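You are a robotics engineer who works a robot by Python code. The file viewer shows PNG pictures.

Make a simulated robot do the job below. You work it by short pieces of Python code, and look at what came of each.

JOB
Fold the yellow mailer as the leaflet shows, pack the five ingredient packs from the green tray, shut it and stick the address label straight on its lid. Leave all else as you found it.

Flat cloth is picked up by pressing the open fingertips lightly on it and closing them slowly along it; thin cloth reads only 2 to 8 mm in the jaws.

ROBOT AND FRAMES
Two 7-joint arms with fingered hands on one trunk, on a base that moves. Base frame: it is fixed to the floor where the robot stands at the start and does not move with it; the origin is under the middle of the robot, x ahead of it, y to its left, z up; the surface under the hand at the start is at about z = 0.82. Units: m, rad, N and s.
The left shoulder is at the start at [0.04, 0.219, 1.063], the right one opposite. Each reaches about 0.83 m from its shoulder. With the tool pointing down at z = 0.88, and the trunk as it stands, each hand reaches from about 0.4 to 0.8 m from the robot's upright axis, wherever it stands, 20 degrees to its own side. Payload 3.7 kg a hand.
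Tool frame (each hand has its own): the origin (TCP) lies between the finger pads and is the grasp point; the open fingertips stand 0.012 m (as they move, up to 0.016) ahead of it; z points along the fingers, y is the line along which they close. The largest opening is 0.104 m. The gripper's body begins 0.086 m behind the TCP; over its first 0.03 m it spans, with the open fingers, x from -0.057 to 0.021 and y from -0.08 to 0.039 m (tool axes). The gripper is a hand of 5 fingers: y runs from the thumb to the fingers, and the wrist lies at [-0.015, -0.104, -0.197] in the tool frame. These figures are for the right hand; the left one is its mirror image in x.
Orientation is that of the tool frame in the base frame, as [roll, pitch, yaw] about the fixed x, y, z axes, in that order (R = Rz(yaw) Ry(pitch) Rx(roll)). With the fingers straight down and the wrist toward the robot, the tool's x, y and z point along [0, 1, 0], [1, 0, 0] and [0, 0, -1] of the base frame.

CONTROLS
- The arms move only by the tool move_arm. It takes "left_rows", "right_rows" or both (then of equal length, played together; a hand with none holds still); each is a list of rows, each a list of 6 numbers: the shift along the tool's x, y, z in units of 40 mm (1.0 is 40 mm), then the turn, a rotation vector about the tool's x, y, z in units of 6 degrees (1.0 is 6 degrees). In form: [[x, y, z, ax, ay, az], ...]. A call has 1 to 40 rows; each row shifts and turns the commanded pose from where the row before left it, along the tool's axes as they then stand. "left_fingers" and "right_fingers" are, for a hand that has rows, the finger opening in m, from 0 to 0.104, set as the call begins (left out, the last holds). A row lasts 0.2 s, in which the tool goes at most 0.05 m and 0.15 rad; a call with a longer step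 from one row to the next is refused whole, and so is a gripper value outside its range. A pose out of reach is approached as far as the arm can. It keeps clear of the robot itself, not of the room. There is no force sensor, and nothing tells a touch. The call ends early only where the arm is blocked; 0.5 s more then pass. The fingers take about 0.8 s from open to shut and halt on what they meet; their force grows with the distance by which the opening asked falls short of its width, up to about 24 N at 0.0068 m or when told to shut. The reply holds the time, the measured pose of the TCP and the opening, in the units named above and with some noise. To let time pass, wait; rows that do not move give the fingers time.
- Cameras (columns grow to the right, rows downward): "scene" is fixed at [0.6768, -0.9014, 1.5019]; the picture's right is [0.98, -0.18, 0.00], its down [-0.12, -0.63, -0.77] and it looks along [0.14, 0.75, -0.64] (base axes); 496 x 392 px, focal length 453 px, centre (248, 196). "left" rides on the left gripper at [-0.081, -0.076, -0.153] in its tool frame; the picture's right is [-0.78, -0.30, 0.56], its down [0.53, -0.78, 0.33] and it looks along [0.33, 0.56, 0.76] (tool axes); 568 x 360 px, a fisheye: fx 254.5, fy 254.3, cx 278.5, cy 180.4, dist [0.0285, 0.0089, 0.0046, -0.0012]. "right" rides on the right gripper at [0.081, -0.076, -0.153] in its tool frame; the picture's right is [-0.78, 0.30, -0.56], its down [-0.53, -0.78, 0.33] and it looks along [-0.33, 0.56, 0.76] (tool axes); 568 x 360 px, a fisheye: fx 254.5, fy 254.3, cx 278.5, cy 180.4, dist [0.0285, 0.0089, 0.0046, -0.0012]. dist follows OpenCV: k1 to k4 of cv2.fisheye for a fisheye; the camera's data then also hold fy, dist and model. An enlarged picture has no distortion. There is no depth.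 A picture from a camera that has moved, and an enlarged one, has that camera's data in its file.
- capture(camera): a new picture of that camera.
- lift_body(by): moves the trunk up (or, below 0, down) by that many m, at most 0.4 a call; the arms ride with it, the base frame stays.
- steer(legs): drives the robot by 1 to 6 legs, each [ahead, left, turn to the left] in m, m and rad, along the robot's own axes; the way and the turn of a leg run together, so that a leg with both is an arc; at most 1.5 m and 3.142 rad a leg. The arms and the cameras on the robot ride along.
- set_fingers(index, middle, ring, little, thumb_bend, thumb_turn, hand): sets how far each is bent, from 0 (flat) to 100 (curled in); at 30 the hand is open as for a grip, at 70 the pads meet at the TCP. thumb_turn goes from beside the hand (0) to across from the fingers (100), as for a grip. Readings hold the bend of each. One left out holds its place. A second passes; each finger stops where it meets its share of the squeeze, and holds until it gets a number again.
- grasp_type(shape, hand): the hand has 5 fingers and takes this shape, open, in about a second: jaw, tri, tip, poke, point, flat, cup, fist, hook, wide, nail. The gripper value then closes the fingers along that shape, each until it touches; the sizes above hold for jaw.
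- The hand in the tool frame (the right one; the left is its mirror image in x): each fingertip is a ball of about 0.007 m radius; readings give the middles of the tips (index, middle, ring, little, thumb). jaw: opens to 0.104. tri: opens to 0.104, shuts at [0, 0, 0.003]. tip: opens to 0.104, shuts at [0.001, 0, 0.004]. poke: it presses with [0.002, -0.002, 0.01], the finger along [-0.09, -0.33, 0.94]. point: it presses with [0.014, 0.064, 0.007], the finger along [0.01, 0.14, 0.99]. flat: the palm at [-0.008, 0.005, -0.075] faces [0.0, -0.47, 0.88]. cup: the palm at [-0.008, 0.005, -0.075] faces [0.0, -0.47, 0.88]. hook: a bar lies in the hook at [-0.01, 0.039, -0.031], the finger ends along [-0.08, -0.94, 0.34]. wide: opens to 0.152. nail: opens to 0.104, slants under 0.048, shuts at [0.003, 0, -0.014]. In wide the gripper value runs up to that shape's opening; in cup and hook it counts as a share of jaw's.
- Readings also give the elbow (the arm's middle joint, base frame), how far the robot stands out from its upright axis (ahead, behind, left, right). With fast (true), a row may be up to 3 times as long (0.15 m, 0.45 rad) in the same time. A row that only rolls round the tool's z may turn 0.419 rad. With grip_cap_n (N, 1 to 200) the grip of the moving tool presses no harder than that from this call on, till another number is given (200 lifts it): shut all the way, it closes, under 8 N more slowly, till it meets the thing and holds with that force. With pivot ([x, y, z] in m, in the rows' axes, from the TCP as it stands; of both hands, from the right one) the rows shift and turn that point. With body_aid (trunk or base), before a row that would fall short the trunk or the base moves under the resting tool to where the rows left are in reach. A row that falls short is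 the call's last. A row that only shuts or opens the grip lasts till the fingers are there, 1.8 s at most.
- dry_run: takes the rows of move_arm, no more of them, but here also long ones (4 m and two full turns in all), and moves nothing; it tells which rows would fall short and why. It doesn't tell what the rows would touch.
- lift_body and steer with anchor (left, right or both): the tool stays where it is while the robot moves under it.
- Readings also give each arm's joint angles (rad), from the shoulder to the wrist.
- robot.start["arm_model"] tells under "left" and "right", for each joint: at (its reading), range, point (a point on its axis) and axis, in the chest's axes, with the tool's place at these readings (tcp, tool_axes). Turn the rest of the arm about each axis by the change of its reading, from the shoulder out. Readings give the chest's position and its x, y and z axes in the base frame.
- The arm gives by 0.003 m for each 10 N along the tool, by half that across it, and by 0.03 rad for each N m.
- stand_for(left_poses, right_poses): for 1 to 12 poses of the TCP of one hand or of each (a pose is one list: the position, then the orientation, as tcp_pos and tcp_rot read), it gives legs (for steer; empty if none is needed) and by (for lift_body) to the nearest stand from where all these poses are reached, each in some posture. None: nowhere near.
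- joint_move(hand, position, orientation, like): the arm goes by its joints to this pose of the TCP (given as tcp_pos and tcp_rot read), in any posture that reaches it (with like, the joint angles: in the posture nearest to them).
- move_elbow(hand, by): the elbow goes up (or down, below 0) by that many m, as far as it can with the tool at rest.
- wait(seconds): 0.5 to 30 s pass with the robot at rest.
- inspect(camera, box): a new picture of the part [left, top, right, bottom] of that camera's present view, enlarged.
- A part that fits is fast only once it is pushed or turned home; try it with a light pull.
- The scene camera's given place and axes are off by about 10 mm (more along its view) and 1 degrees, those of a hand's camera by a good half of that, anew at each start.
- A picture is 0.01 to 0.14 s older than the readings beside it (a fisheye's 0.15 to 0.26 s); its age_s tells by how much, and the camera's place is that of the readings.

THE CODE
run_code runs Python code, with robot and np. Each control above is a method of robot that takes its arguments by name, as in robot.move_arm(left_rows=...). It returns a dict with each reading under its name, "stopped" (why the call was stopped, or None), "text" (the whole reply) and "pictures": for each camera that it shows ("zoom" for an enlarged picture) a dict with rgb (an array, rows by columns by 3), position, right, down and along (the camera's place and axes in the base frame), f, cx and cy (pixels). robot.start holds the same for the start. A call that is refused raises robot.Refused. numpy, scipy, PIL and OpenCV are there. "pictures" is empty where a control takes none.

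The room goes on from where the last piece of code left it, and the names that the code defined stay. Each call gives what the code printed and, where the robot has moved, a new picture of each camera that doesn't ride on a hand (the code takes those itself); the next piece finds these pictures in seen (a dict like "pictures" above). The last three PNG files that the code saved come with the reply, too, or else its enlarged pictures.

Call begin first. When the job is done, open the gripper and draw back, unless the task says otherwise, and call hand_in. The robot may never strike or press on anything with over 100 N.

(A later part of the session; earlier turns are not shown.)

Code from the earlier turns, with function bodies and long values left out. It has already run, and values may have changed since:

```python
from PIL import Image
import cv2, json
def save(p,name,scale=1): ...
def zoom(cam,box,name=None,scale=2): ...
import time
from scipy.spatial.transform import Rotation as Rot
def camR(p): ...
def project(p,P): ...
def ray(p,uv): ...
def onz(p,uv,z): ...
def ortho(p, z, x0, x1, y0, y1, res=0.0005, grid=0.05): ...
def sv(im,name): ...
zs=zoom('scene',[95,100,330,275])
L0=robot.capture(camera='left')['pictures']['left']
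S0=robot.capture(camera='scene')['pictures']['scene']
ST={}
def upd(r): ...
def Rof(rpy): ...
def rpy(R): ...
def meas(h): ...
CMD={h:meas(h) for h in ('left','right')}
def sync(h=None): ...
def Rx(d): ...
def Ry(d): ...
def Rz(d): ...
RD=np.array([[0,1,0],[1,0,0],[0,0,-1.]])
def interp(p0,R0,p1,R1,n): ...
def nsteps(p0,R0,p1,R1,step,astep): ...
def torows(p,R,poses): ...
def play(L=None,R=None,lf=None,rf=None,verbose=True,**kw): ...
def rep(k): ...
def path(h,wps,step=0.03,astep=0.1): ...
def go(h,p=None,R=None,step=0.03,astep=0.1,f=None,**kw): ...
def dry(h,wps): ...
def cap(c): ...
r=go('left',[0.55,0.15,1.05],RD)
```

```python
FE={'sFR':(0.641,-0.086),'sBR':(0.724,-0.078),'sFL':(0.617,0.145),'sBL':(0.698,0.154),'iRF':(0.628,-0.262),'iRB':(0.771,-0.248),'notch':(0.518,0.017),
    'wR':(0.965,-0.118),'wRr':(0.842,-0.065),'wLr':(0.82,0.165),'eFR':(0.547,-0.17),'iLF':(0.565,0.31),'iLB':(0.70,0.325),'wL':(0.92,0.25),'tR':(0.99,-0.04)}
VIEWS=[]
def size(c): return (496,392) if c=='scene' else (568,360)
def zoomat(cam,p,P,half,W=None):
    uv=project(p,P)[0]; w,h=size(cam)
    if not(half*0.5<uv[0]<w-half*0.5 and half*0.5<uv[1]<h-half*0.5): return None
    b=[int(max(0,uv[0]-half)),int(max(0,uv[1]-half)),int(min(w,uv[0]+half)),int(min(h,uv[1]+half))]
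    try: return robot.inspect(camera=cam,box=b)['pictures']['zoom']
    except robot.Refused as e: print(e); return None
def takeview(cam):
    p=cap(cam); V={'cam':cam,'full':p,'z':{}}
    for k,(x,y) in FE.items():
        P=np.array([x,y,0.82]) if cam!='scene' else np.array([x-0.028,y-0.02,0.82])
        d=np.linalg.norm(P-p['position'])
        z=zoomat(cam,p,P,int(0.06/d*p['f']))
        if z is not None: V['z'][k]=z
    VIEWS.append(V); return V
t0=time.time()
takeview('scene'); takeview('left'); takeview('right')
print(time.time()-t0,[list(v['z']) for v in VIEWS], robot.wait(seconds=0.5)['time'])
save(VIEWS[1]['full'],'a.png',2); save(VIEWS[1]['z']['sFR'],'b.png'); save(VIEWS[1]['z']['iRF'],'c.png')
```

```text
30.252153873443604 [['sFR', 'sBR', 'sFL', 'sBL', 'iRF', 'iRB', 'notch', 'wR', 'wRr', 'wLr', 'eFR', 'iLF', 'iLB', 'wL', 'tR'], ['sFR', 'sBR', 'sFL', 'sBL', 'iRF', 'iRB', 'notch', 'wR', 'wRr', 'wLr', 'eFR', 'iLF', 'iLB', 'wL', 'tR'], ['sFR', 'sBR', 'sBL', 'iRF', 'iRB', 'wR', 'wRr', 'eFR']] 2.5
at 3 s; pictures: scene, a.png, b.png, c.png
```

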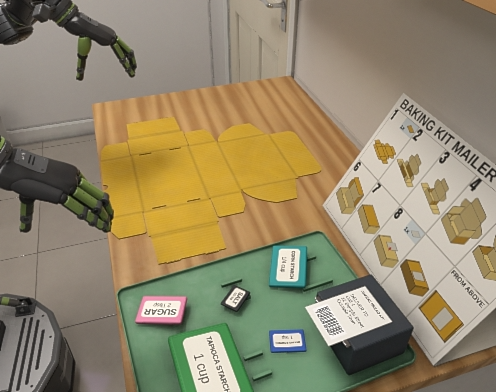

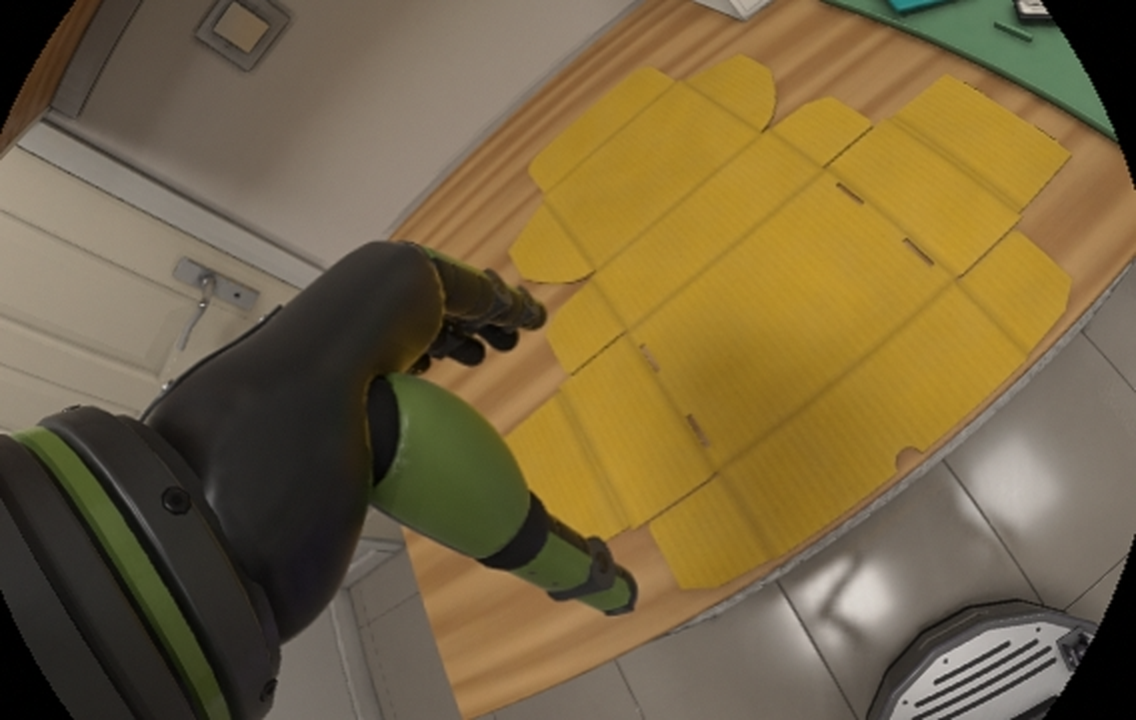

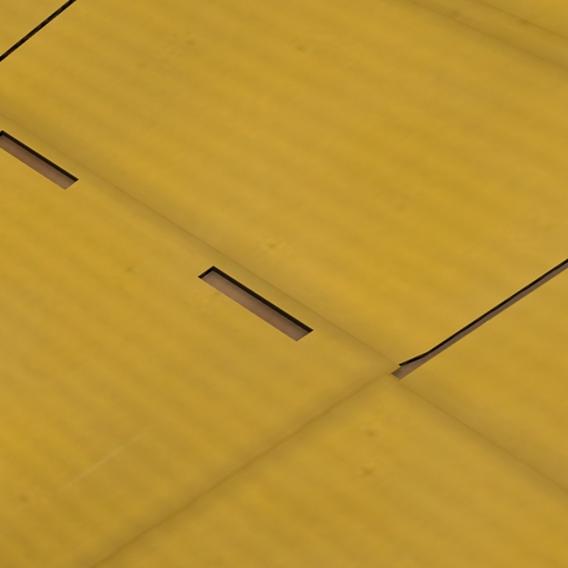

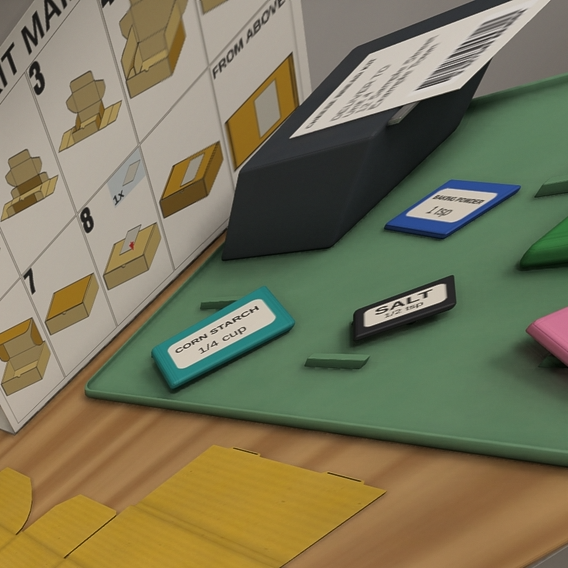

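```python
plans=[('left',[0.62,0.22,0.97],Rz(-30)@RD),('left',[0.62,0.10,1.0],Rz(-55)@RD),('left',[0.5,0.12,0.95],Rz(-10)@RD),('left',[0.55,0.28,1.08],Rz(-25)@RD),
       ('right',[0.55,-0.15,1.05],RD),('right',[0.62,-0.18,0.97],Rz(30)@RD),('right',[0.62,-0.05,1.0],Rz(55)@RD),('right',[0.5,-0.08,0.95],Rz(10)@RD),('right',[0.52,-0.25,1.08],Rz(25)@RD)]
for h,p,R in plans:
    t=dry(h,[(p,R)]); print(t[:100])
    if not t.startswith('every'): continue
    go(h,p,R); upd(robot.wait(seconds=0.5)); V=takeview(h); print(list(V['z']))
```

```text
every row is in reach
left fingertips at the last pose, as now bent (base frame): [[0.666, 0.186, 0.
left pos [0.62   0.2211 0.9705] err mm [0.  1.1 0.5] rot err deg [-0.1 -0.2 -0. ] w 0.1036
['sFR', 'sBR', 'sFL', 'sBL', 'notch', 'wR', 'wRr', 'wLr', 'eFR', 'iLF', 'iLB', 'wL', 'tR']
every row is in reach
left fingertips at the last pose, as now bent (base frame): [[0.647, 0.05, 0.9
left pos [0.6192 0.1    1.0016] err mm [-0.8  0.   1.6] rot err deg [-0.1  0.4  0.1] w 0.1035
['sFR', 'sBR', 'sFL', 'sBL', 'iRF', 'iRB', 'notch', 'wR', 'wRr', 'wLr', 'eFR', 'wL', 'tR']
every row is in reach
left fingertips at the last pose, as now bent (base frame): [[0.555, 0.105, 0.
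left pos [0.4975 0.1213 0.9512] err mm [-2.5  1.3  1.2] rot err deg [ 0.   0.1 -0.1] w 0.1035
['sFR', 'sBR', 'sFL', 'sBL', 'notch', 'wRr', 'wLr', 'eFR', 'iLF', 'iLB', 'wL', 'tR']
every row is in reach
left fingertips at the last pose, as now bent (base frame): [[0.599, 0.251, 1.
left pos [0.5495 0.2797 1.0833] err mm [-0.5 -0.3  3.3] rot err deg [ 0.2  0.2 -0.1] w 0.1035
['sFR', 'sBR', 'sFL', 'sBL', 'iRF', 'iRB', 'notch', 'wR', 'wRr', 'wLr', 'eFR', 'iLF', 'iLB', 'wL', 'tR']
every row is in reach
right fingertips at the last pose, as now bent (base frame): [[0.606, -0.143, 
right pos [ 0.5478 -0.1489  1.0512] err mm [-2.2  1.1  1.2] rot err deg [ 0.1  0.1 -0. ] w 0.1036
['sFR', 'sBR', 'sFL', 'sBL', 'iRF', 'iRB', 'notch', 'wR', 'wRr', 'wLr', 'eFR', 'iLB', 'tR']
every row is in reach
right fingertips at the last pose, as now bent (base frame): [[0.665, -0.144, 
right pos [ 0.6174 -0.1765  0.9732] err mm [-2.6  3.5  3.2] rot err deg [0.1 0.1 0.3] w 0.1037
['sFR', 'sBR', 'sFL', 'sBL', 'iRF', 'iRB', 'notch', 'wR', 'wRr', 'wLr', 'eFR', 'tR']
right hand would fall short: row 1 (row 1: joint 1, 2 at its end (1 is at the shoulder); short by 0.
every row is in reach
right fingertips at the last pose, as now bent (base frame): [[0.554, -0.063, 
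right pos [ 0.4974 -0.0784  0.9537] err mm [-2.6  1.6  3.7] rot err deg [ 0.  -0.1  0.3] w 0.1037
['sFR', 'sBR', 'sFL', 'sBL', 'iRF', 'iRB', 'notch', 'wR', 'wRr', 'wLr', 'eFR', 'iLF', 'tR']
every row is in reach
right fingertips at the last pose, as now bent (base frame): [[0.568, -0.219, 
right pos [ 0.5181 -0.2498  1.0827] err mm [-1.9  0.2  2.7] rot err deg [0.2 0.1 0.5] w 0.1037
['sFR', 'sBR', 'sFL', 'sBL', 'iRF', 'iRB', 'notch', 'wR', 'wRr', 'wLr', 'eFR', 'iLF', 'wL', 'tR']
at 23 s; pictures: scene, 196_zoom.png, 197_zoom.png, 198_zoom.png
```

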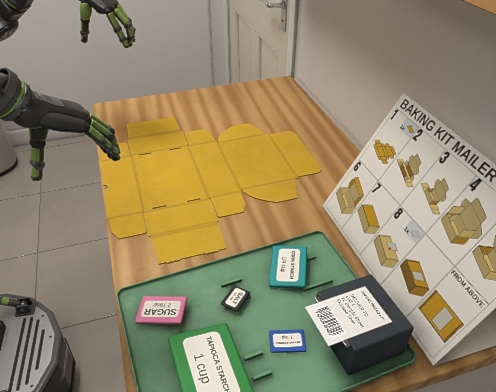

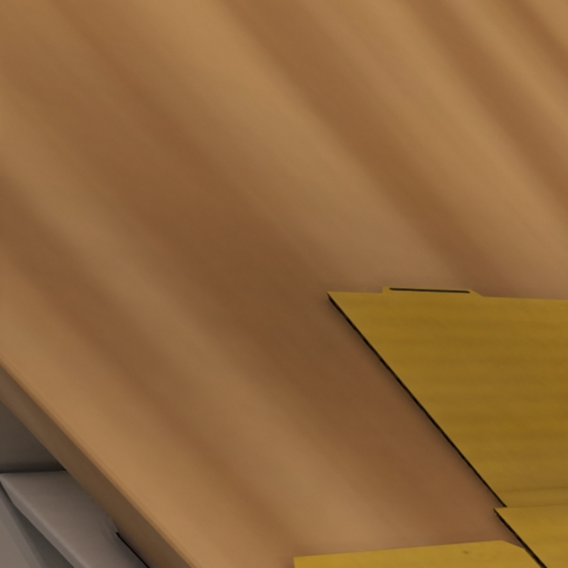

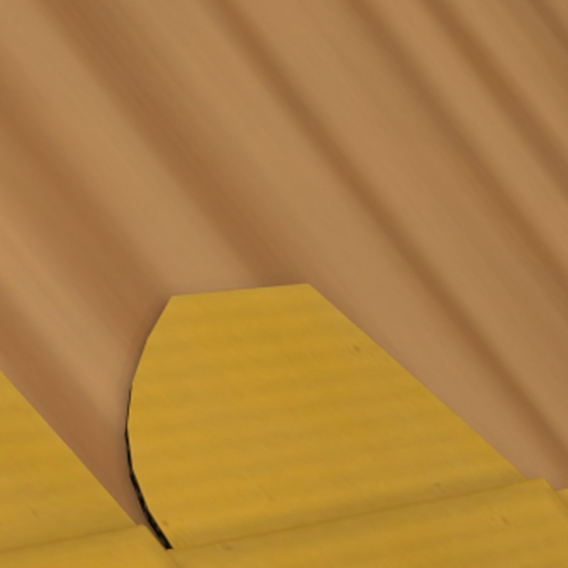

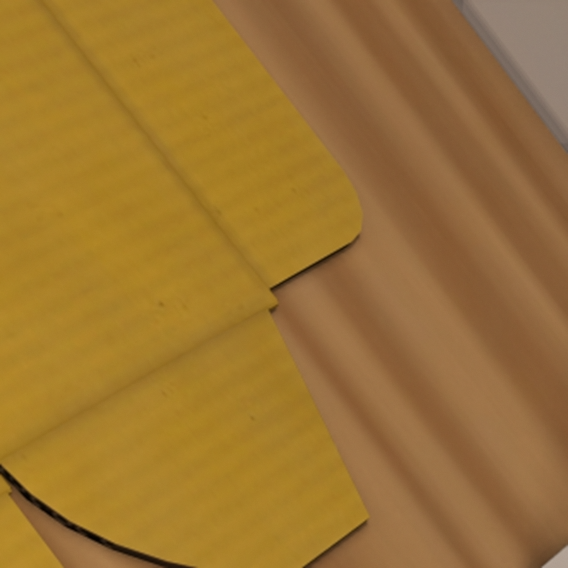

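```python
def yel(im):
    im=im.astype(np.float32)+1; r,g,b=im[...,0],im[...,1],im[...,2]
    s=(g-b)/(r+g+b)*3   # yellowness
    m=np.clip((s-0.62)/0.2,0,1)*np.clip((r-50)/40,0,1)
    return m.astype(np.float32)
res=0.00025
def patch(z,c,half,zz=0.82): return ortho(z,zz,c[0]-half,c[0]+half,c[1]-half,c[1]+half,res=res,grid=0)
REF={}
for k,c in FE.items():
    V=VIEWS[1] if k not in('iLF','iLB') else VIEWS[6]
    REF[k]=yel(patch(V['z'][k],c,0.025))
sv(np.hstack([(REF[k][:200,:200]*255).astype(np.uint8) for k in list(FE)[:8]]),'a.png')
sv(np.hstack([(REF[k][:200,:200]*255).astype(np.uint8) for k in list(FE)[8:]]),'b.png')
OBS=[]
for i,V in enumerate(VIEWS):
    out=[]
    for k,z in V['z'].items():
        c=np.array(FE[k])+(np.array([-0.028,-0.02]) if V['cam']=='scene' else 0)
        H=0.05
        m=yel(patch(z,c,H)); s=cv2.matchTemplate(m,REF[k],cv2.TM_CCOEFF_NORMED)
        r_,c_=np.unravel_index(s.argmax(),s.shape)
        x=c[0]+H-r_*res-0.025; y=c[1]+H-c_*res-0.025
        out.append('%s %.2f (%.1f,%.1f)'%(k,s.max(),(x-FE[k][0])*1e3,(y-FE[k][1])*1e3))
        if s.max()>0.8: OBS.append((i,k,project(z,[x,y,0.82])[0],s.max()))
    print(i,V['cam'],out)
```

```text
0 scene ['sFR 0.92 (-22.5,-13.5)', 'sBR 0.90 (-25.2,-11.7)', 'sFL 0.87 (-27.0,-23.2)', 'sBL 0.86 (-30.2,-22.0)', 'iRF 0.96 (-17.2,-8.0)', 'iRB 0.98 (-23.2,-4.5)', 'notch 0.96 (-21.0,-20.0)', 'wR 0.99 (-34.2,-3.7)', 'wRr 0.94 (-29.8,-9.8)', 'wLr 0.95 (-35.2,-20.0)', 'eFR 0.98 (-18.8,-12.7)', 'iLF 0.99 (-25.5,-26.5)', 'iLB 0.98 (-30.0,-24.8)', 'wL 0.99 (-41.3,-22.2)', 'tR 0.95 (-36.5,-7.5)']
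1 left ['sFR 1.00 (0.0,0.0)', 'sBR 1.00 (0.0,0.0)', 'sFL 1.00 (0.0,0.0)', 'sBL 1.00 (0.0,0.0)', 'iRF 1.00 (0.0,0.0)', 'iRB 1.00 (0.0,0.0)', 'notch 1.00 (0.0,0.0)', 'wR 1.00 (-0.0,0.0)', 'wRr 1.00 (0.0,0.0)', 'wLr 1.00 (0.0,0.0)', 'eFR 1.00 (0.0,0.0)', 'iLF 0.90 (15.5,-24.8)', 'iLB 0.72 (3.5,9.0)', 'wL 1.00 (0.0,-0.0)', 'tR 1.00 (0.0,0.0)']
2 right ['sFR 0.95 (-2.0,2.3)', 'sBR 0.95 (-4.5,1.8)', 'sBL 0.89 (-4.0,-4.2)', 'iRF 0.96 (-0.5,4.5)', 'iRB 0.99 (-5.7,5.5)', 'wR 0.99 (-13.8,2.5)', 'wRr 0.97 (-8.5,1.0)', 'eFR 0.99 (-0.2,3.5)']
3 left ['sFR 0.96 (-5.8,-3.0)', 'sBR 0.96 (-6.0,-3.2)', 'sFL 0.95 (-6.2,-4.0)', 'sBL 0.95 (-6.7,-4.2)', 'notch 0.99 (-5.5,-3.2)', 'wR 1.00 (-6.5,-4.0)', 'wRr 0.98 (-6.8,-3.5)', 'wLr 0.45 (-6.8,-4.0)', 'eFR 0.99 (-5.5,-2.0)', 'iLF 0.99 (-3.2,-0.0)', 'iLB 0.68 (0.2,-24.8)', 'wL 0.23 (-25.0,-17.0)', 'tR 0.99 (-7.0,-4.0)']
4 left ['sFR 0.97 (-7.8,-2.8)', 'sBR 0.97 (-8.0,-2.7)', 'sFL 0.95 (-7.8,-3.0)', 'sBL 0.27 (4.0,25.0)', 'iRF 0.96 (-6.2,-3.5)', 'iRB 1.00 (-7.5,-3.0)', 'notch 0.99 (-7.5,-2.5)', 'wR 0.54 (-24.8,-11.7)', 'wRr 0.31 (-6.8,-25.0)', 'wLr 0.31 (-10.8,13.3)', 'eFR 1.00 (-7.5,-3.0)', 'wL 0.99 (-10.0,-4.0)', 'tR 0.67 (-24.5,12.0)']
5 left ['sFR 0.97 (-2.2,-0.3)', 'sBR 0.97 (-2.8,-0.3)', 'sFL 0.96 (-2.0,-1.5)', 'sBL 0.32 (-13.5,-16.5)', 'notch 0.99 (-2.0,-1.0)', 'wRr 0.98 (-3.2,0.0)', 'wLr 0.45 (-3.5,-1.5)', 'eFR 1.00 (-1.8,0.0)', 'iLF 0.62 (-3.0,9.0)', 'iLB 0.53 (-25.0,24.0)', 'wL 0.86 (7.5,-24.0)', 'tR 0.99 (-4.5,0.0)']
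6 left ['sFR 0.97 (-3.5,-3.0)', 'sBR 0.96 (-3.2,-3.2)', 'sFL 0.95 (-3.2,-4.0)', 'sBL 0.95 (-3.8,-4.2)', 'iRF 0.96 (-1.5,-3.3)', 'iRB 1.00 (-3.5,-3.0)', 'notch 0.99 (-2.8,-3.0)', 'wR 1.00 (-5.0,-3.8)', 'wRr 0.98 (-4.5,-3.5)', 'wLr 0.98 (-4.8,-4.7)', 'eFR 1.00 (-2.8,-2.8)', 'iLF 1.00 (0.0,-0.0)', 'iLB 1.00 (0.0,-0.0)', 'wL 0.90 (-2.8,-12.0)', 'tR 0.99 (-5.3,-4.0)']
7 right ['sFR 0.96 (-3.8,5.5)', 'sBR 0.95 (-5.0,5.7)', 'sFL 0.95 (-2.8,1.3)', 'sBL 0.95 (-4.8,0.8)', 'iRF 0.96 (-1.5,7.7)', 'iRB 0.99 (-6.5,9.3)', 'notch 0.99 (-1.0,4.0)', 'wR 0.99 (-14.3,7.3)', 'wRr 0.97 (-9.2,5.2)', 'wLr 0.97 (-8.8,-0.2)', 'eFR 0.99 (-1.5,6.5)', 'iLB 0.97 (-2.0,1.7)', 'tR 0.98 (-15.2,5.0)']
8 right ['sFR 0.95 (-2.2,9.0)', 'sBR 0.95 (-4.5,8.7)', 'sFL 0.92 (-1.8,3.5)', 'sBL 0.94 (-4.2,2.8)', 'iRF 0.94 (-2.2,23.5)', 'iRB 0.82 (-5.5,8.8)', 'notch 0.98 (0.2,7.0)', 'wR 0.89 (-13.8,10.5)', 'wRr 0.97 (-8.8,8.5)', 'wLr 0.97 (-8.5,1.8)', 'eFR 0.99 (-0.5,10.3)', 'tR 0.97 (-14.7,8.0)']
9 right ['sFR 0.96 (-1.2,5.5)', 'sBR 0.85 (-2.2,5.7)', 'sFL 0.94 (0.0,2.3)', 'sBL 0.95 (-2.5,1.5)', 'iRF 0.84 (11.5,-15.5)', 'iRB 0.86 (14.2,7.3)', 'notch 0.98 (1.2,4.2)', 'wR 0.99 (-10.8,7.0)', 'wRr 0.97 (-6.2,5.5)', 'wLr 0.97 (-6.0,0.5)', 'eFR 0.95 (0.8,6.3)', 'iLF 0.98 (4.5,4.0)', 'tR 0.98 (-11.8,5.0)']
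10 right ['sFR 0.96 (-2.0,6.5)', 'sBR 0.95 (-3.8,6.5)', 'sFL 0.94 (-1.0,2.0)', 'sBL 0.94 (-3.0,1.3)', 'iRF 0.96 (-0.2,9.0)', 'iRB 0.99 (-5.0,10.0)', 'notch 0.99 (0.8,5.2)', 'wR 0.99 (-11.8,7.8)', 'wRr 0.97 (-7.2,6.0)', 'wLr 0.97 (-6.8,0.3)', 'eFR 0.99 (0.2,7.5)', 'iLF 0.99 (3.5,3.2)', 'wL 0.99 (-11.0,-2.8)', 'tR 0.98 (-12.7,5.2)']
at 23 s; pictures: a.png, b.png
```

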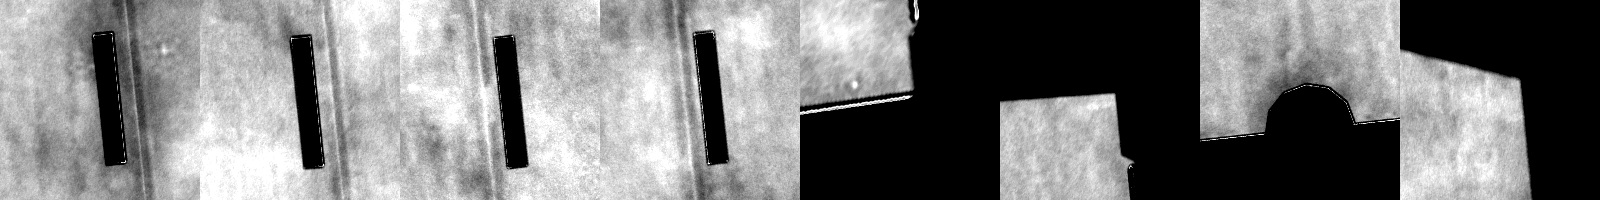

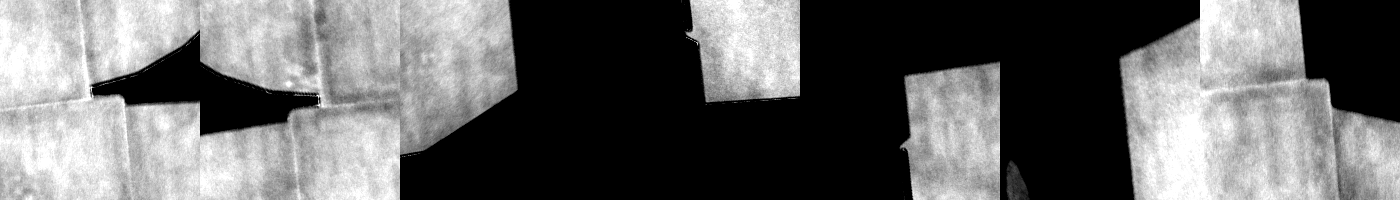

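```python
from scipy.optimize import least_squares
CAL={c:np.zeros(6) for c in ('scene','left','right')}
def fix(p,cam,cal=None):
    c=CAL[cam] if cal is None else cal
    q=dict(p); Rm=camR(p)   # rows: cam axes in base
    q['position']=p['position']+c[:3]@Rm
    R2=Rot.from_rotvec(c[3:]).as_matrix().T@Rm
    q['right'],q['down'],q['along']=R2
    return q
keys=list(FE); cams=['scene','left','right']
obs=[o for o in OBS if o[3]>0.9 and not(o[0] in(8,9) and o[1] in('iRF','iRB')) and not(o[1]=='wL' and o[0] in (5,6)) and not (o[0]==1 and o[1]=='iLF')]
def resid(x):
    cal={c:x[6*i:6*i+6] for i,c in enumerate(cams)}; z=x[18]; P=x[19:19+2*len(keys)].reshape(-1,2); nz=x[19+2*len(keys):].reshape(-1,6)
    out=[]
    for i,k,uv,s in obs:
        V=VIEWS[i]; p=fix(V['z'][k],V['cam'],cal[V['cam']]+nz[i])
        X=np.array([*P[keys.index(k)],z]); d=ray(p,uv); v=X-p['position']
        out+=list((v-d*(v@d))/0.0003)
    for c in cams:
        s=1 if c=='scene' else 0.6
        out+=list(cal[c][:3]/(0.008*s))+list(cal[c][3:]/(0.015*s))
    out+=list((nz[:,:3]/0.0004).ravel())+list((nz[:,3:]/0.0015).ravel())
    return np.array(out)
x0=np.r_[np.zeros(18),0.82,np.array([FE[k] for k in keys]).ravel(),np.zeros(6*len(VIEWS))]
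sol=least_squares(resid,x0,loss='soft_l1',x_scale=0.001)
x=sol.x; print('z',x[18], 'rms',np.sqrt(np.mean(resid(x)[:3*len(obs)]**2))*0.3)
cov=np.linalg.inv(sol.jac.T@sol.jac); sd=np.sqrt(np.diag(cov)); print('sd',sd[:23])
for i,c in enumerate(cams): CAL[c]=x[6*i:6*i+6]; print(c,CAL[c][:3]*1e3,np.degrees(CAL[c][3:]))
PF={k:x[19+2*j:21+2*j] for j,k in enumerate(keys)}; print(PF)
print(x[19+2*len(keys):].reshape(-1,6)*1e3)
ZB=x[18]
```

```text
z 0.8200064173243502 rms 0.12750307459492669
sd [0.0024 0.0034 0.0034 0.0018 0.0024 0.0022 0.0024 0.0016 0.0031 0.0017 0.0014 0.0019 0.0024 0.0016 0.0031 0.0016 0.0013 0.0019 0.0042 0.0008 0.0009 0.0009
 0.001 ]
scene [-0.5915 -3.7055  0.0462] [0.4833 0.7587 0.7193]
left [-2.0189  7.097   1.3615] [-0.3224  0.2697 -0.1104]
right [-2.8284  5.4418 -5.9207] [ 0.3745 -0.0543 -0.1121]
{'sFR': array([ 0.6326, -0.0785]), 'sBR': array([ 0.7142, -0.07  ]), 'sFL': array([0.6081, 0.1494]), 'sBL': array([0.6876, 0.1585]), 'iRF': array([ 0.6218, -0.2531]), 'iRB': array([ 0.761 , -0.2373]), 'notch': array([0.5109, 0.0227]), 'wR': array([ 0.9492, -0.1076]), 'wRr': array([ 0.8295, -0.0566]), 'wLr': array([0.8068, 0.1695]), 'eFR': array([ 0.5402, -0.1623]), 'iLF': array([0.5593, 0.3169]), 'iLB': array([0.6924, 0.3321]), 'wL': array([0.9037, 0.2531]), 'tR': array([ 0.9734, -0.0311])}
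[[-0.0015 -0.0084  0.0001  0.0736  0.0995  0.0965]
 [ 0.4846 -0.0115  1.2799 -2.3841  0.3668  0.854 ]
 [-0.2401 -0.1861 -0.0348  1.4694 -1.3305  0.3664]
 [-1.0776 -0.1102  0.1891  0.1712  0.3338  0.4276]
 [ 0.186  -0.0473  0.0022  0.2996  0.4579 -1.2252]
 [-0.3591  0.079  -0.6244  1.8671 -1.3735 -0.297 ]
 [ 0.1645  0.1198 -0.2451 -0.5258  0.0087  0.0346]
 [ 0.4045 -0.1191  0.3337  0.0126  1.2751  0.9396]
 [ 0.5014  0.1083 -0.1856  0.0122  0.9657  0.3427]
 [-0.9732  0.4005  0.026  -0.9451 -0.5467 -1.1099]
 [-0.0384 -0.0814 -0.1089 -0.1284 -0.3069 -0.7173]]
at 23 s; pictures: none, as the robot has not moved
```

```python
def cap(c):
    r=robot.capture(camera=c); return fix(r['pictures'][c],c)
def zoom(cam,box,name=None,scale=2):
    w,h=size(cam); box=[int(max(0,box[0])),int(max(0,box[1])),int(min(w,box[2])),int(min(h,box[3]))]
    z=fix(robot.inspect(camera=cam,box=box)['pictures']['zoom'],cam)
    if name: save(z,name,scale)
    return z
def xform(p,O,Rb):
    q=dict(p); q['position']=Rb.T@(p['position']-O)
    for k in('right','down','along'): q[k]=Rb.T@p[k]
    return q
ang=np.degrees(np.arctan2(-( (PF['sFL']+PF['sBL'])-(PF['sFR']+PF['sBR']))[0],((PF['sFL']+PF['sBL'])-(PF['sFR']+PF['sBR']))[1])); print(ang)
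BO=np.r_[np.mean([PF[k] for k in('sFL','sBL','sFR','sBR')],0),0]; BR=Rz(ang); print(BO)
z1=zoom('scene',[95,150,250,275]); z2=zoom('scene',[185,110,330,220]); z3=zoom('scene',[95,110,220,200])
sv(ortho(xform(z1,BO,BR),0.82,-0.18,0.18,-0.32,0.04,res=0.0003,grid=0.02),'a.png')
sv(ortho(xform(z2,BO,BR),0.82,0.06,0.42,-0.22,0.22,res=0.00035,grid=0.02),'b.png')
sv(ortho(xform(z3,BO,BR),0.82,-0.18,0.18,-0.04,0.32,res=0.0003,grid=0.02),'c.png')
```

```text
6.381283459224142
[0.6606 0.0398 0.    ]
at 23 s; pictures: a.png, b.png, c.png
```

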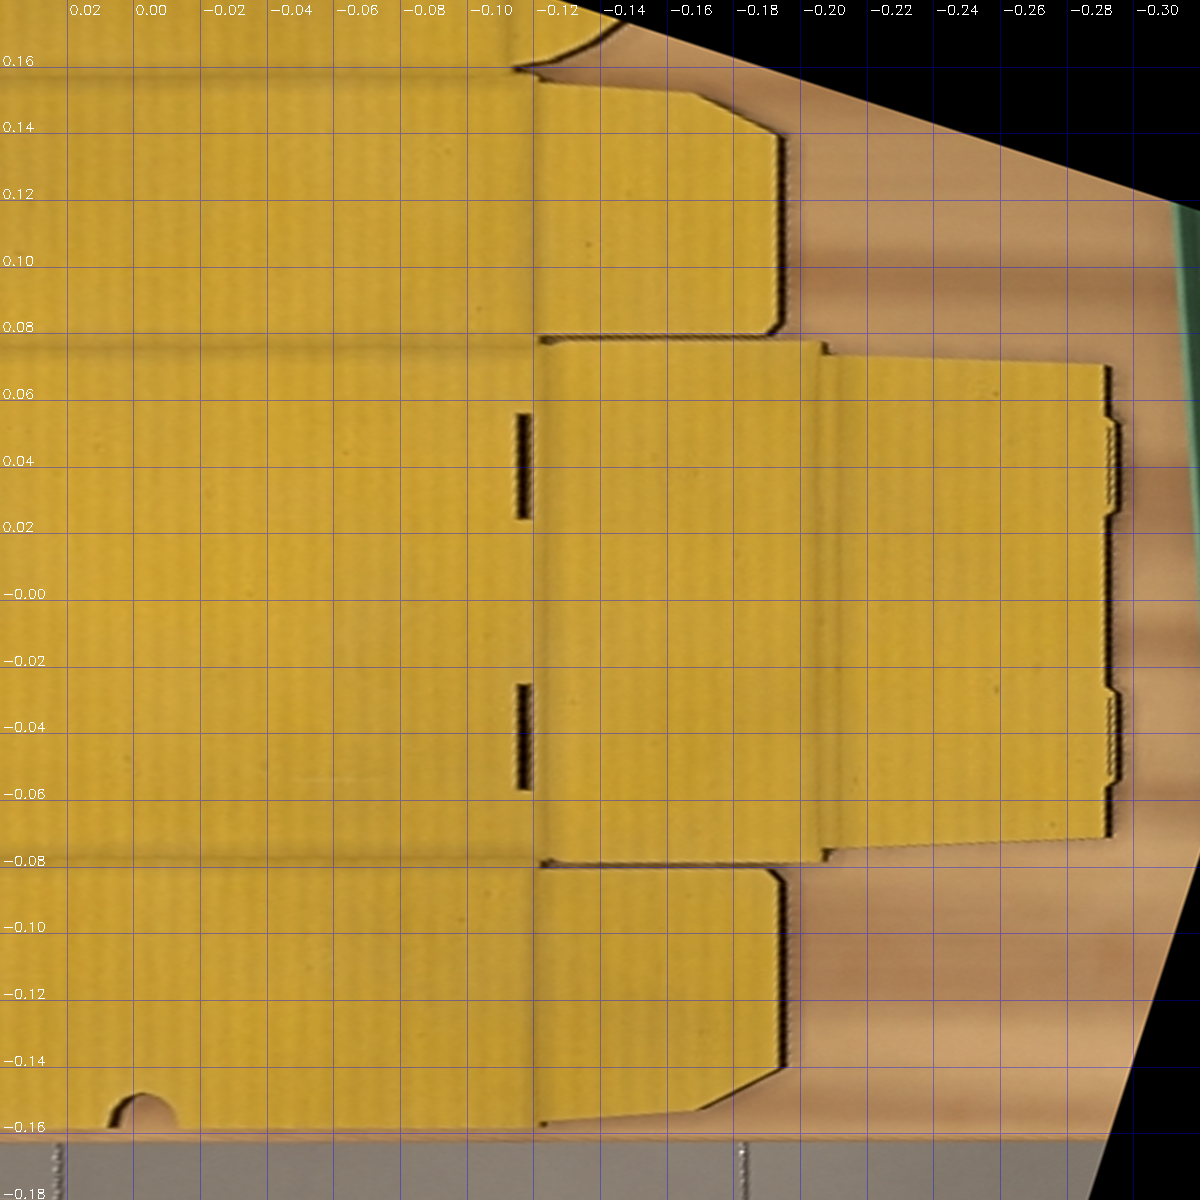

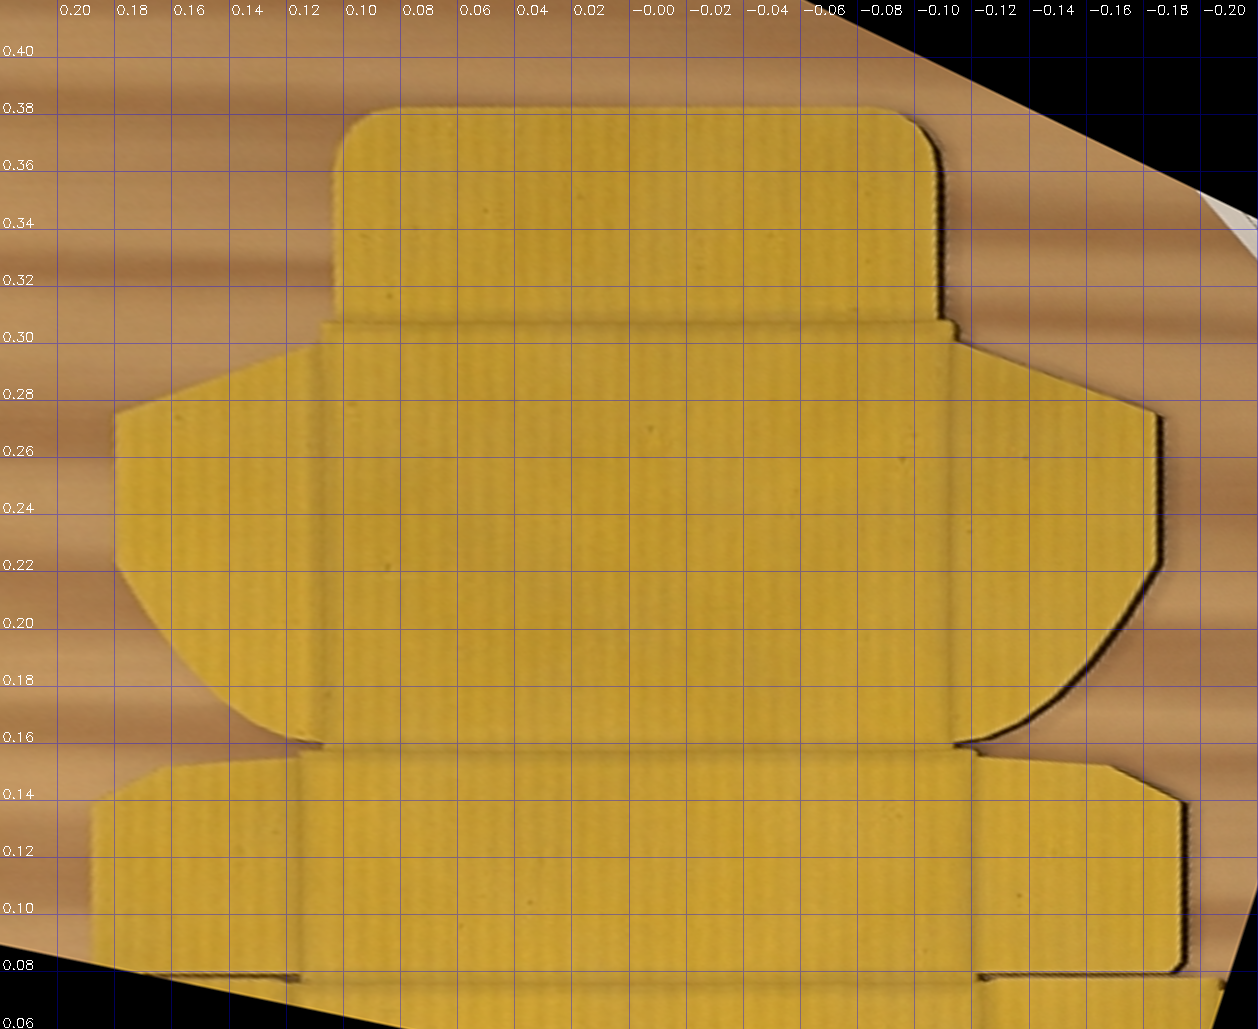

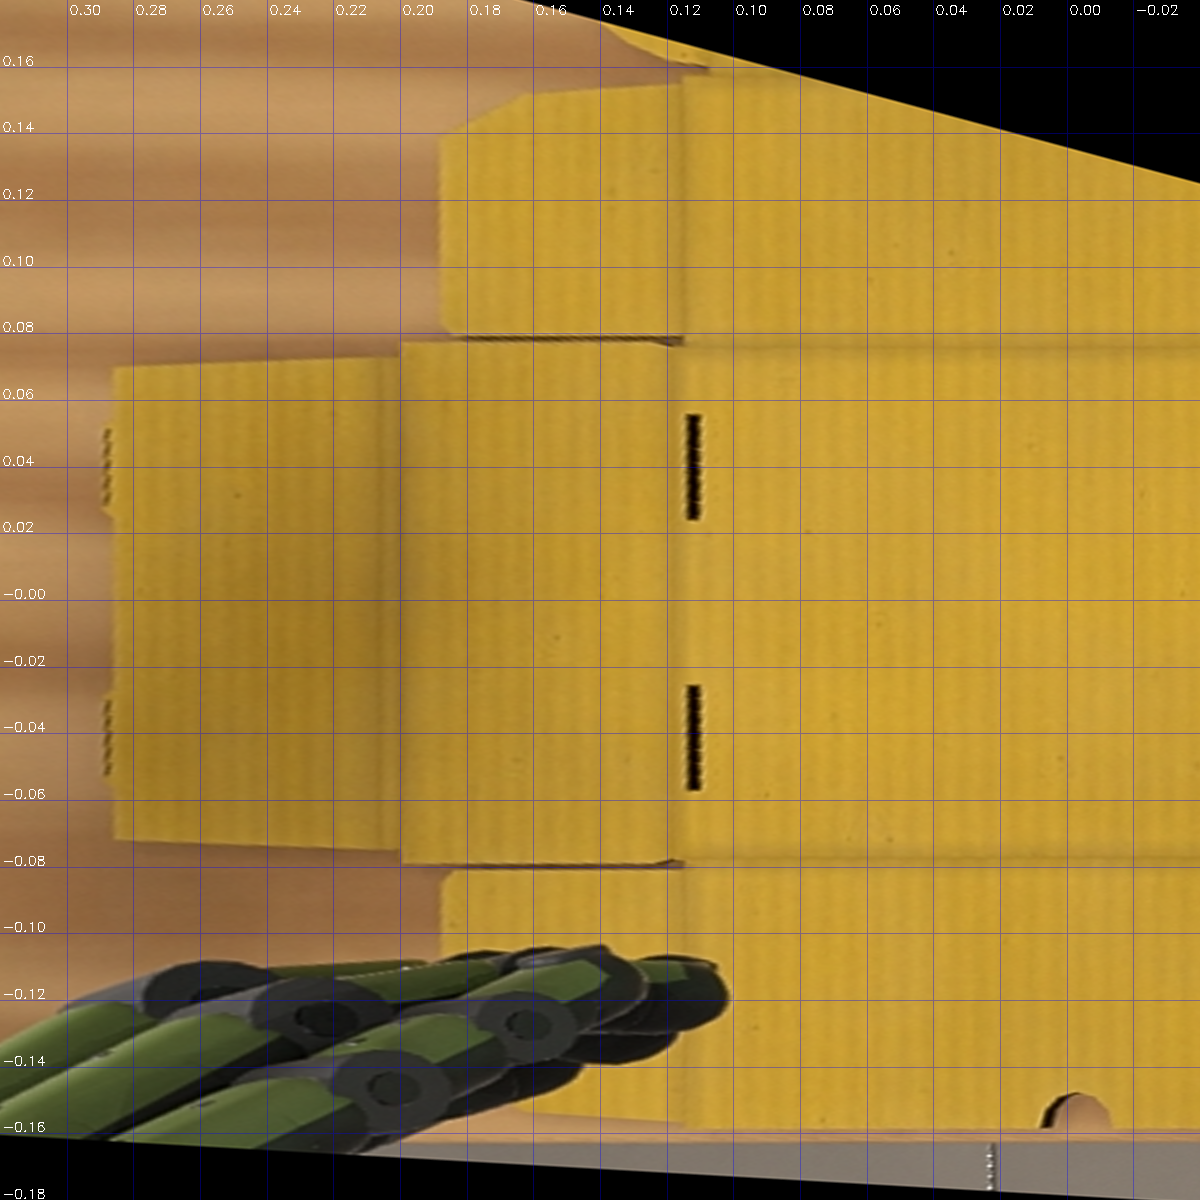

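```python
BO=BO+BR@np.array([-0.0005,-0.003,0])
go('right',[0.55,-0.3,1.0],RD)
def hz(name,h='right',half=75,scale=1.2):
    p,R=meas(h); uv=project(fix(S0,'scene'),p+R@np.array([0,-0.02,-0.06]))[0]
    return zoom('scene',[uv[0]-half,uv[1]-half,uv[0]+half,uv[1]+half],name,scale)
ims=[]
for sh in ['jaw','tri','tip','poke','point','flat','hook','wide','nail']:
    r=upd(robot.grasp_type(shape=sh,hand='right')); print(sh,r['right_bend'],r['right_fingertips'],r['right_grip_width'])
    ims.append(hz(None)['rgb'])
sv(np.vstack([np.hstack(ims[i:i+3]) for i in (0,3,6)]),'a.png')
```

```text
right pos [ 0.5493 -0.2999  1.0017] err mm [-0.7  0.1  1.7] rot err deg [0.2 0.2 0.5] w 0.1037
jaw [30.0, 30.0, 30.0, 30.0, 30.0, 97.0] [[0.0065, 0.0579, 0.0037], [-0.011, 0.0592, 0.0043], [-0.0282, 0.0581, -0.0002], [-0.0432, 0.0574, -0.0195], [-0.0002, -0.0602, 0.0024]] 0.1037
tri [31.0, 30.0, 93.0, 93.0, 30.0, 97.0] [[0.009, 0.0587, 0.002], [-0.0085, 0.0585, 0.0042], [-0.0252, -0.0062, -0.0519], [-0.0372, -0.0092, -0.0573], [-0.0002, -0.0602, 0.0024]] 0.1019
tip [31.0, 92.0, 95.0, 96.0, 30.0, 97.0] [[-0.0002, 0.0571, 0.0033], [-0.0088, -0.0035, -0.0449], [-0.0248, -0.0062, -0.0549], [-0.0359, -0.008, -0.0609], [-0.0002, -0.0602, 0.0024]] 0.1019
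poke [68.0, 91.0, 91.0, 92.0, 100.0, 92.0] [[0.0015, 0.0053, 0.0041], [-0.0088, -0.0035, -0.0449], [-0.0248, -0.0073, -0.0487], [-0.0384, -0.0083, -0.0561], [0.0119, 0.0002, -0.0366]] 0.0
point [27.0, 98.0, 98.0, 96.0, 100.0, 57.0] [[0.0138, 0.0654, -0.0012], [-0.0099, -0.0066, -0.0545], [-0.0243, -0.0096, -0.0592], [-0.038, -0.0112, -0.061], [0.0177, 0.0328, -0.0274]] 0.0
flat [4.0, 6.0, 5.0, 11.0, 32.0, 33.0] [[0.0117, 0.0934, -0.0217], [-0.0116, 0.0993, -0.0119], [-0.0319, 0.0924, -0.0189], [-0.0568, 0.0687, -0.028], [0.0418, 0.0547, -0.0471]] 0.0959
hook [56.0, 51.0, 55.0, 65.0, 75.0, 15.0] [[0.0081, 0.0354, -0.0145], [-0.0093, 0.0385, -0.0087], [-0.0281, 0.0337, -0.0143], [-0.0463, 0.0233, -0.0283], [0.0482, 0.05, -0.042]] 0.0401
wide [15.0, 18.0, 17.0, 6.0, 0.0, 79.0] [[0.006, 0.0808, -0.0141], [-0.0114, 0.0802, -0.0114], [-0.027, 0.0782, -0.0136], [-0.0463, 0.074, -0.032], [0.006, -0.0775, -0.0101]] 0.1275
nail [30.0, 91.0, 93.0, 91.0, 34.0, 97.0] [[0.0013, 0.0591, 0.002], [-0.0091, -0.003, -0.0449], [-0.0255, -0.0057, -0.0518], [-0.0367, -0.0072, -0.0551], [0.0002, -0.061, 0.0007]] 0.0923
at 35 s; pictures: scene, a.png
```

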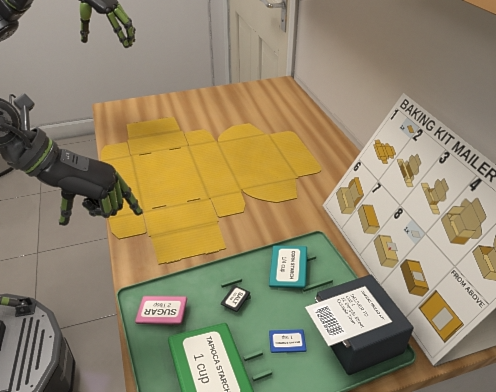

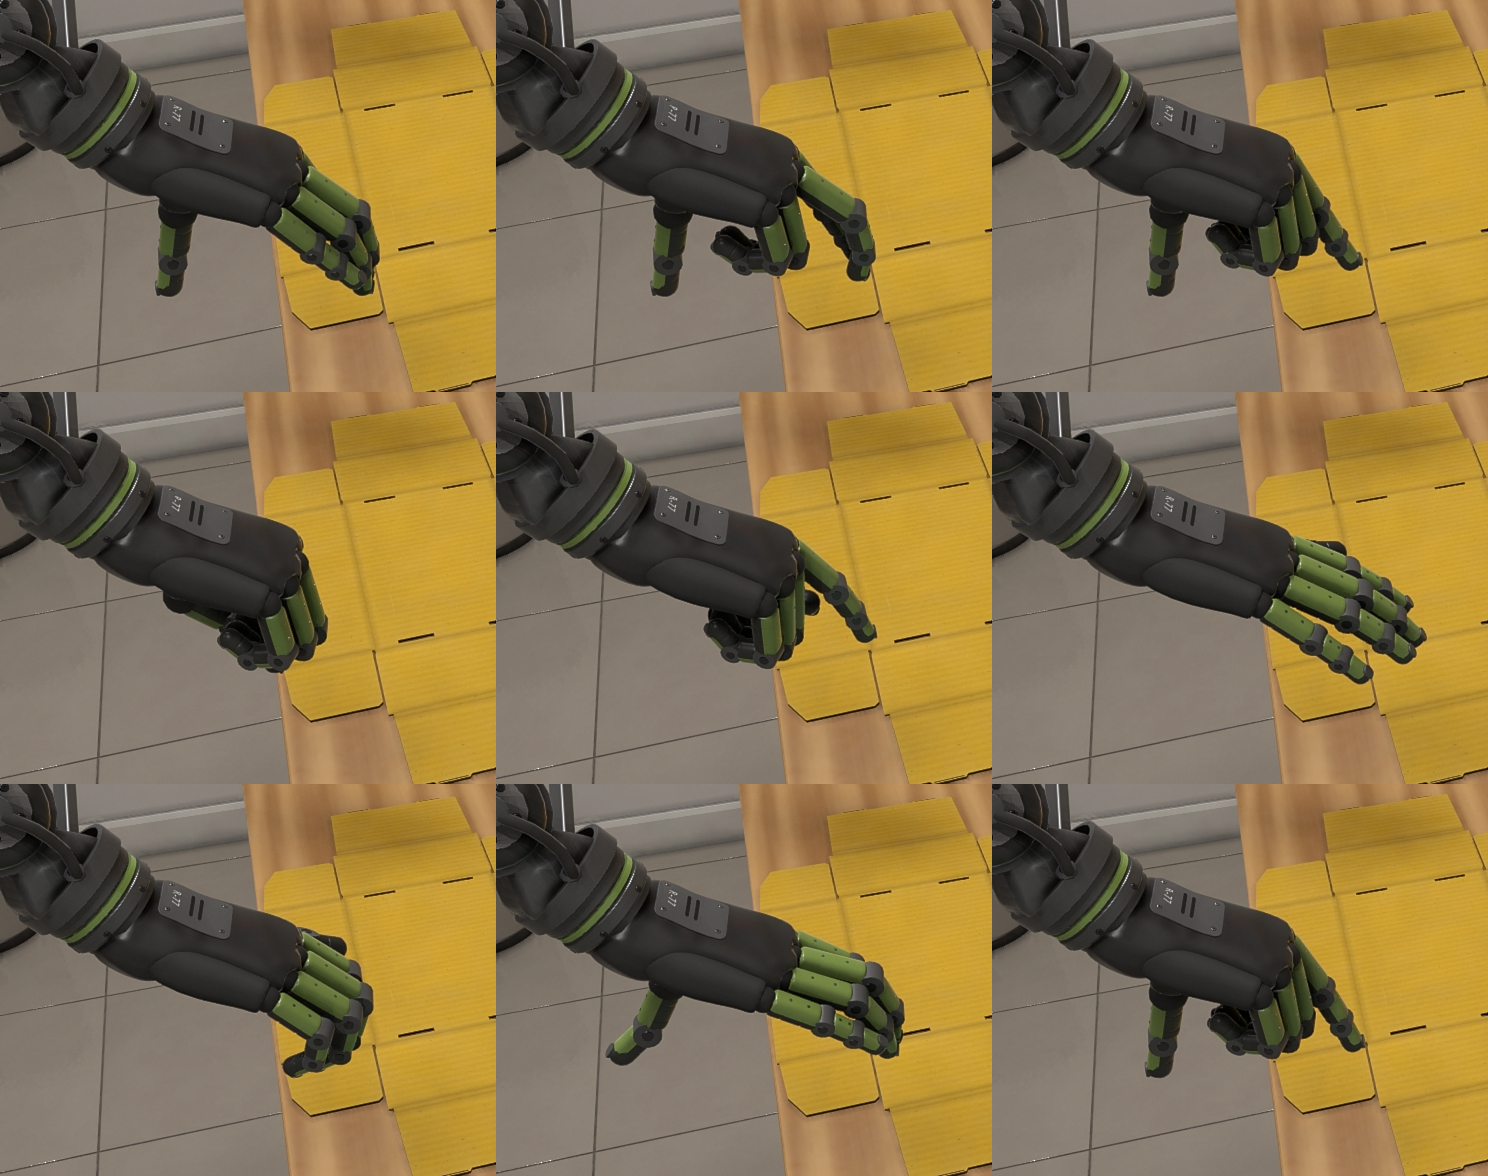

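```python
def grip(h,w,n=1,**kw):
    return play(**{h[0].upper():[CMD[h]]*n,h[0]+'f':w},verbose=False,**kw)
def zoomP(cam,P,half_m,name=None,scale=1,p=None):
    if p is None: p=cap(cam) if cam!='scene' else fix(S0,'scene')
    P=np.array(P,float); uv=project(p,P)[0]; hp=half_m/np.linalg.norm(P-p['position'])*p['f']
    return zoom(cam,[uv[0]-hp,uv[1]-hp,uv[0]+hp,uv[1]+hp],name,scale)
ims=[];ims2=[]
for w in (0.07,0.045,0.02,0.0):
    r=grip('right',w,3); print(w,r['right_bend'],r['right_fingertips'],r['right_grip_width'])
    ims.append(zoomP('scene',meas('right')[0]+[0,0,0.025],0.05)['rgb']); ims2.append(cv2.resize(zoomP('right',meas('right')[0]+[0,0,0.01],0.045)['rgb'],(496,496)))
sv(np.vstack([np.hstack(ims),np.hstack(ims2)]),'a.png')
upd(robot.grasp_type(shape='jaw',hand='right'))
for b in (0,15,30,45,60,70,85,100):
    r=upd(robot.set_fingers(index=b,middle=b,ring=b,little=b,thumb_bend=0,thumb_turn=0,hand='right')); print(b,r['right_bend'],r['right_fingertips'])
upd(robot.set_fingers(index=0,middle=0,ring=0,little=0,hand='right'))
for tt in (0,50,75,100):
  for b in (0,30,60,100):
    r=upd(robot.set_fingers(thumb_bend=b,thumb_turn=tt,hand='right')); print(tt,b,r['right_bend'][4:],r['right_fingertips'][4])
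```

```text
0.07 [43.0, 93.0, 95.0, 96.0, 45.0, 100.0] [[0.0001, 0.0418, 0.0022], [-0.0091, -0.0041, -0.0467], [-0.0252, -0.0072, -0.0548], [-0.0372, -0.0071, -0.0611], [-0.0001, -0.043, 0.0016]] 0.0701
0.045 [61.0, 93.0, 95.0, 96.0, 40.0, 100.0] [[0.0013, 0.0307, -0.0139], [-0.0095, -0.0037, -0.0479], [-0.0253, -0.0075, -0.0553], [-0.0366, -0.0077, -0.0623], [0.0014, -0.0305, -0.0146]] 0.0452
0.02 [72.0, 93.0, 95.0, 96.0, 50.0, 100.0] [[0.0025, 0.0171, -0.0138], [-0.0091, -0.0045, -0.0474], [-0.0248, -0.0069, -0.0563], [-0.0366, -0.0077, -0.0623], [0.0027, -0.0182, -0.0147]] 0.0201
0.0 [77.0, 95.0, 97.0, 98.0, 51.0, 100.0] [[0.0058, 0.0033, -0.0141], [-0.0089, -0.0042, -0.0497], [-0.0236, -0.0065, -0.0586], [-0.0359, -0.0077, -0.066], [0.0016, -0.0061, -0.0144]] 0.0
0 [8.0, 7.0, 0.0, 24.0, 5.0, 74.0] [[0.011, 0.0874, -0.0165], [-0.0115, 0.0972, -0.0124], [-0.0319, 0.0968, -0.0242], [-0.0477, 0.0603, -0.021], [0.0375, -0.0784, -0.0123]]
15 [14.0, 15.0, 15.0, 17.0, 4.0, 39.0] [[0.0087, 0.08, -0.0075], [-0.0107, 0.0846, -0.0035], [-0.0294, 0.0798, -0.0084], [-0.0484, 0.0659, -0.0249], [0.085, -0.0679, -0.0422]]
30 [30.0, 30.0, 30.0, 29.0, 10.0, 5.0] [[0.0059, 0.0591, 0.0032], [-0.011, 0.0589, 0.0042], [-0.0267, 0.0602, 0.0007], [-0.0437, 0.057, -0.0186], [0.1073, -0.0462, -0.0812]]
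45 [32.0, 45.0, 45.0, 44.0, 8.0, 0.0] [[0.0077, 0.0546, 0.0037], [-0.0111, 0.0401, 0.0042], [-0.0281, 0.0397, 0.0007], [-0.0433, 0.0423, -0.0131], [0.108, -0.0444, -0.0876]]
60 [54.0, 60.0, 59.0, 45.0, 7.0, 0.0] [[0.0072, 0.0255, 0.0065], [-0.0107, 0.0205, 0.0033], [-0.0278, 0.021, 0.0002], [-0.0432, 0.0397, -0.0116], [0.108, -0.0444, -0.0876]]
70 [70.0, 70.0, 70.0, 54.0, 7.0, 0.0] [[0.0062, 0.007, 0.0042], [-0.011, 0.0076, 0.0045], [-0.0284, 0.0067, -0.0001], [-0.0419, 0.0255, -0.0089], [0.108, -0.0444, -0.0876]]
85 [78.0, 80.0, 80.0, 63.0, 6.0, 0.0] [[0.0049, -0.0097, -0.0099], [-0.0093, -0.0118, -0.0164], [-0.0243, -0.0136, -0.018], [-0.0413, 0.0141, -0.0088], [0.108, -0.0444, -0.0876]]
100 [86.0, 91.0, 91.0, 72.0, 6.0, 0.0] [[0.0038, -0.0178, -0.0266], [-0.0095, -0.0193, -0.041], [-0.0231, -0.023, -0.0441], [-0.0402, 0.0012, -0.0116], [0.108, -0.0444, -0.0876]]
0 0 [5.0, 0.0] [0.1072, -0.0454, -0.088]
0 30 [29.0, 1.0] [0.1072, -0.0282, -0.08]
0 60 [34.0, 9.0] [0.1028, -0.0079, -0.0714]
0 100 [95.0, 24.0] [0.0589, 0.0408, -0.0532]
50 0 [20.0, 36.0] [0.0781, -0.0585, -0.031]
50 30 [30.0, 50.0] [0.0723, -0.056, -0.021]
50 60 [38.0, 43.0] [0.0657, -0.0264, -0.0126]
50 100 [100.0, 25.0] [0.0351, 0.0327, -0.0331]
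75 0 [22.0, 36.0] [0.0808, -0.0549, -0.031]
75 30 [32.0, 74.0] [0.0384, -0.0606, -0.0048]
75 60 [32.0, 84.0] [0.0341, -0.039, 0.0023]
75 100 [77.0, 58.0] [0.0287, 0.014, -0.0063]
100 0 [26.0, 78.0] [0.0355, -0.066, -0.0049]
100 30 [32.0, 100.0] [-0.0006, -0.0592, 0.0022]
100 60 [32.0, 100.0] [-0.0028, -0.0372, 0.0052]
100 100 [34.0, 92.0] [0.0042, 0.0129, -0.002]
at 76 s; pictures: scene, a.png
```

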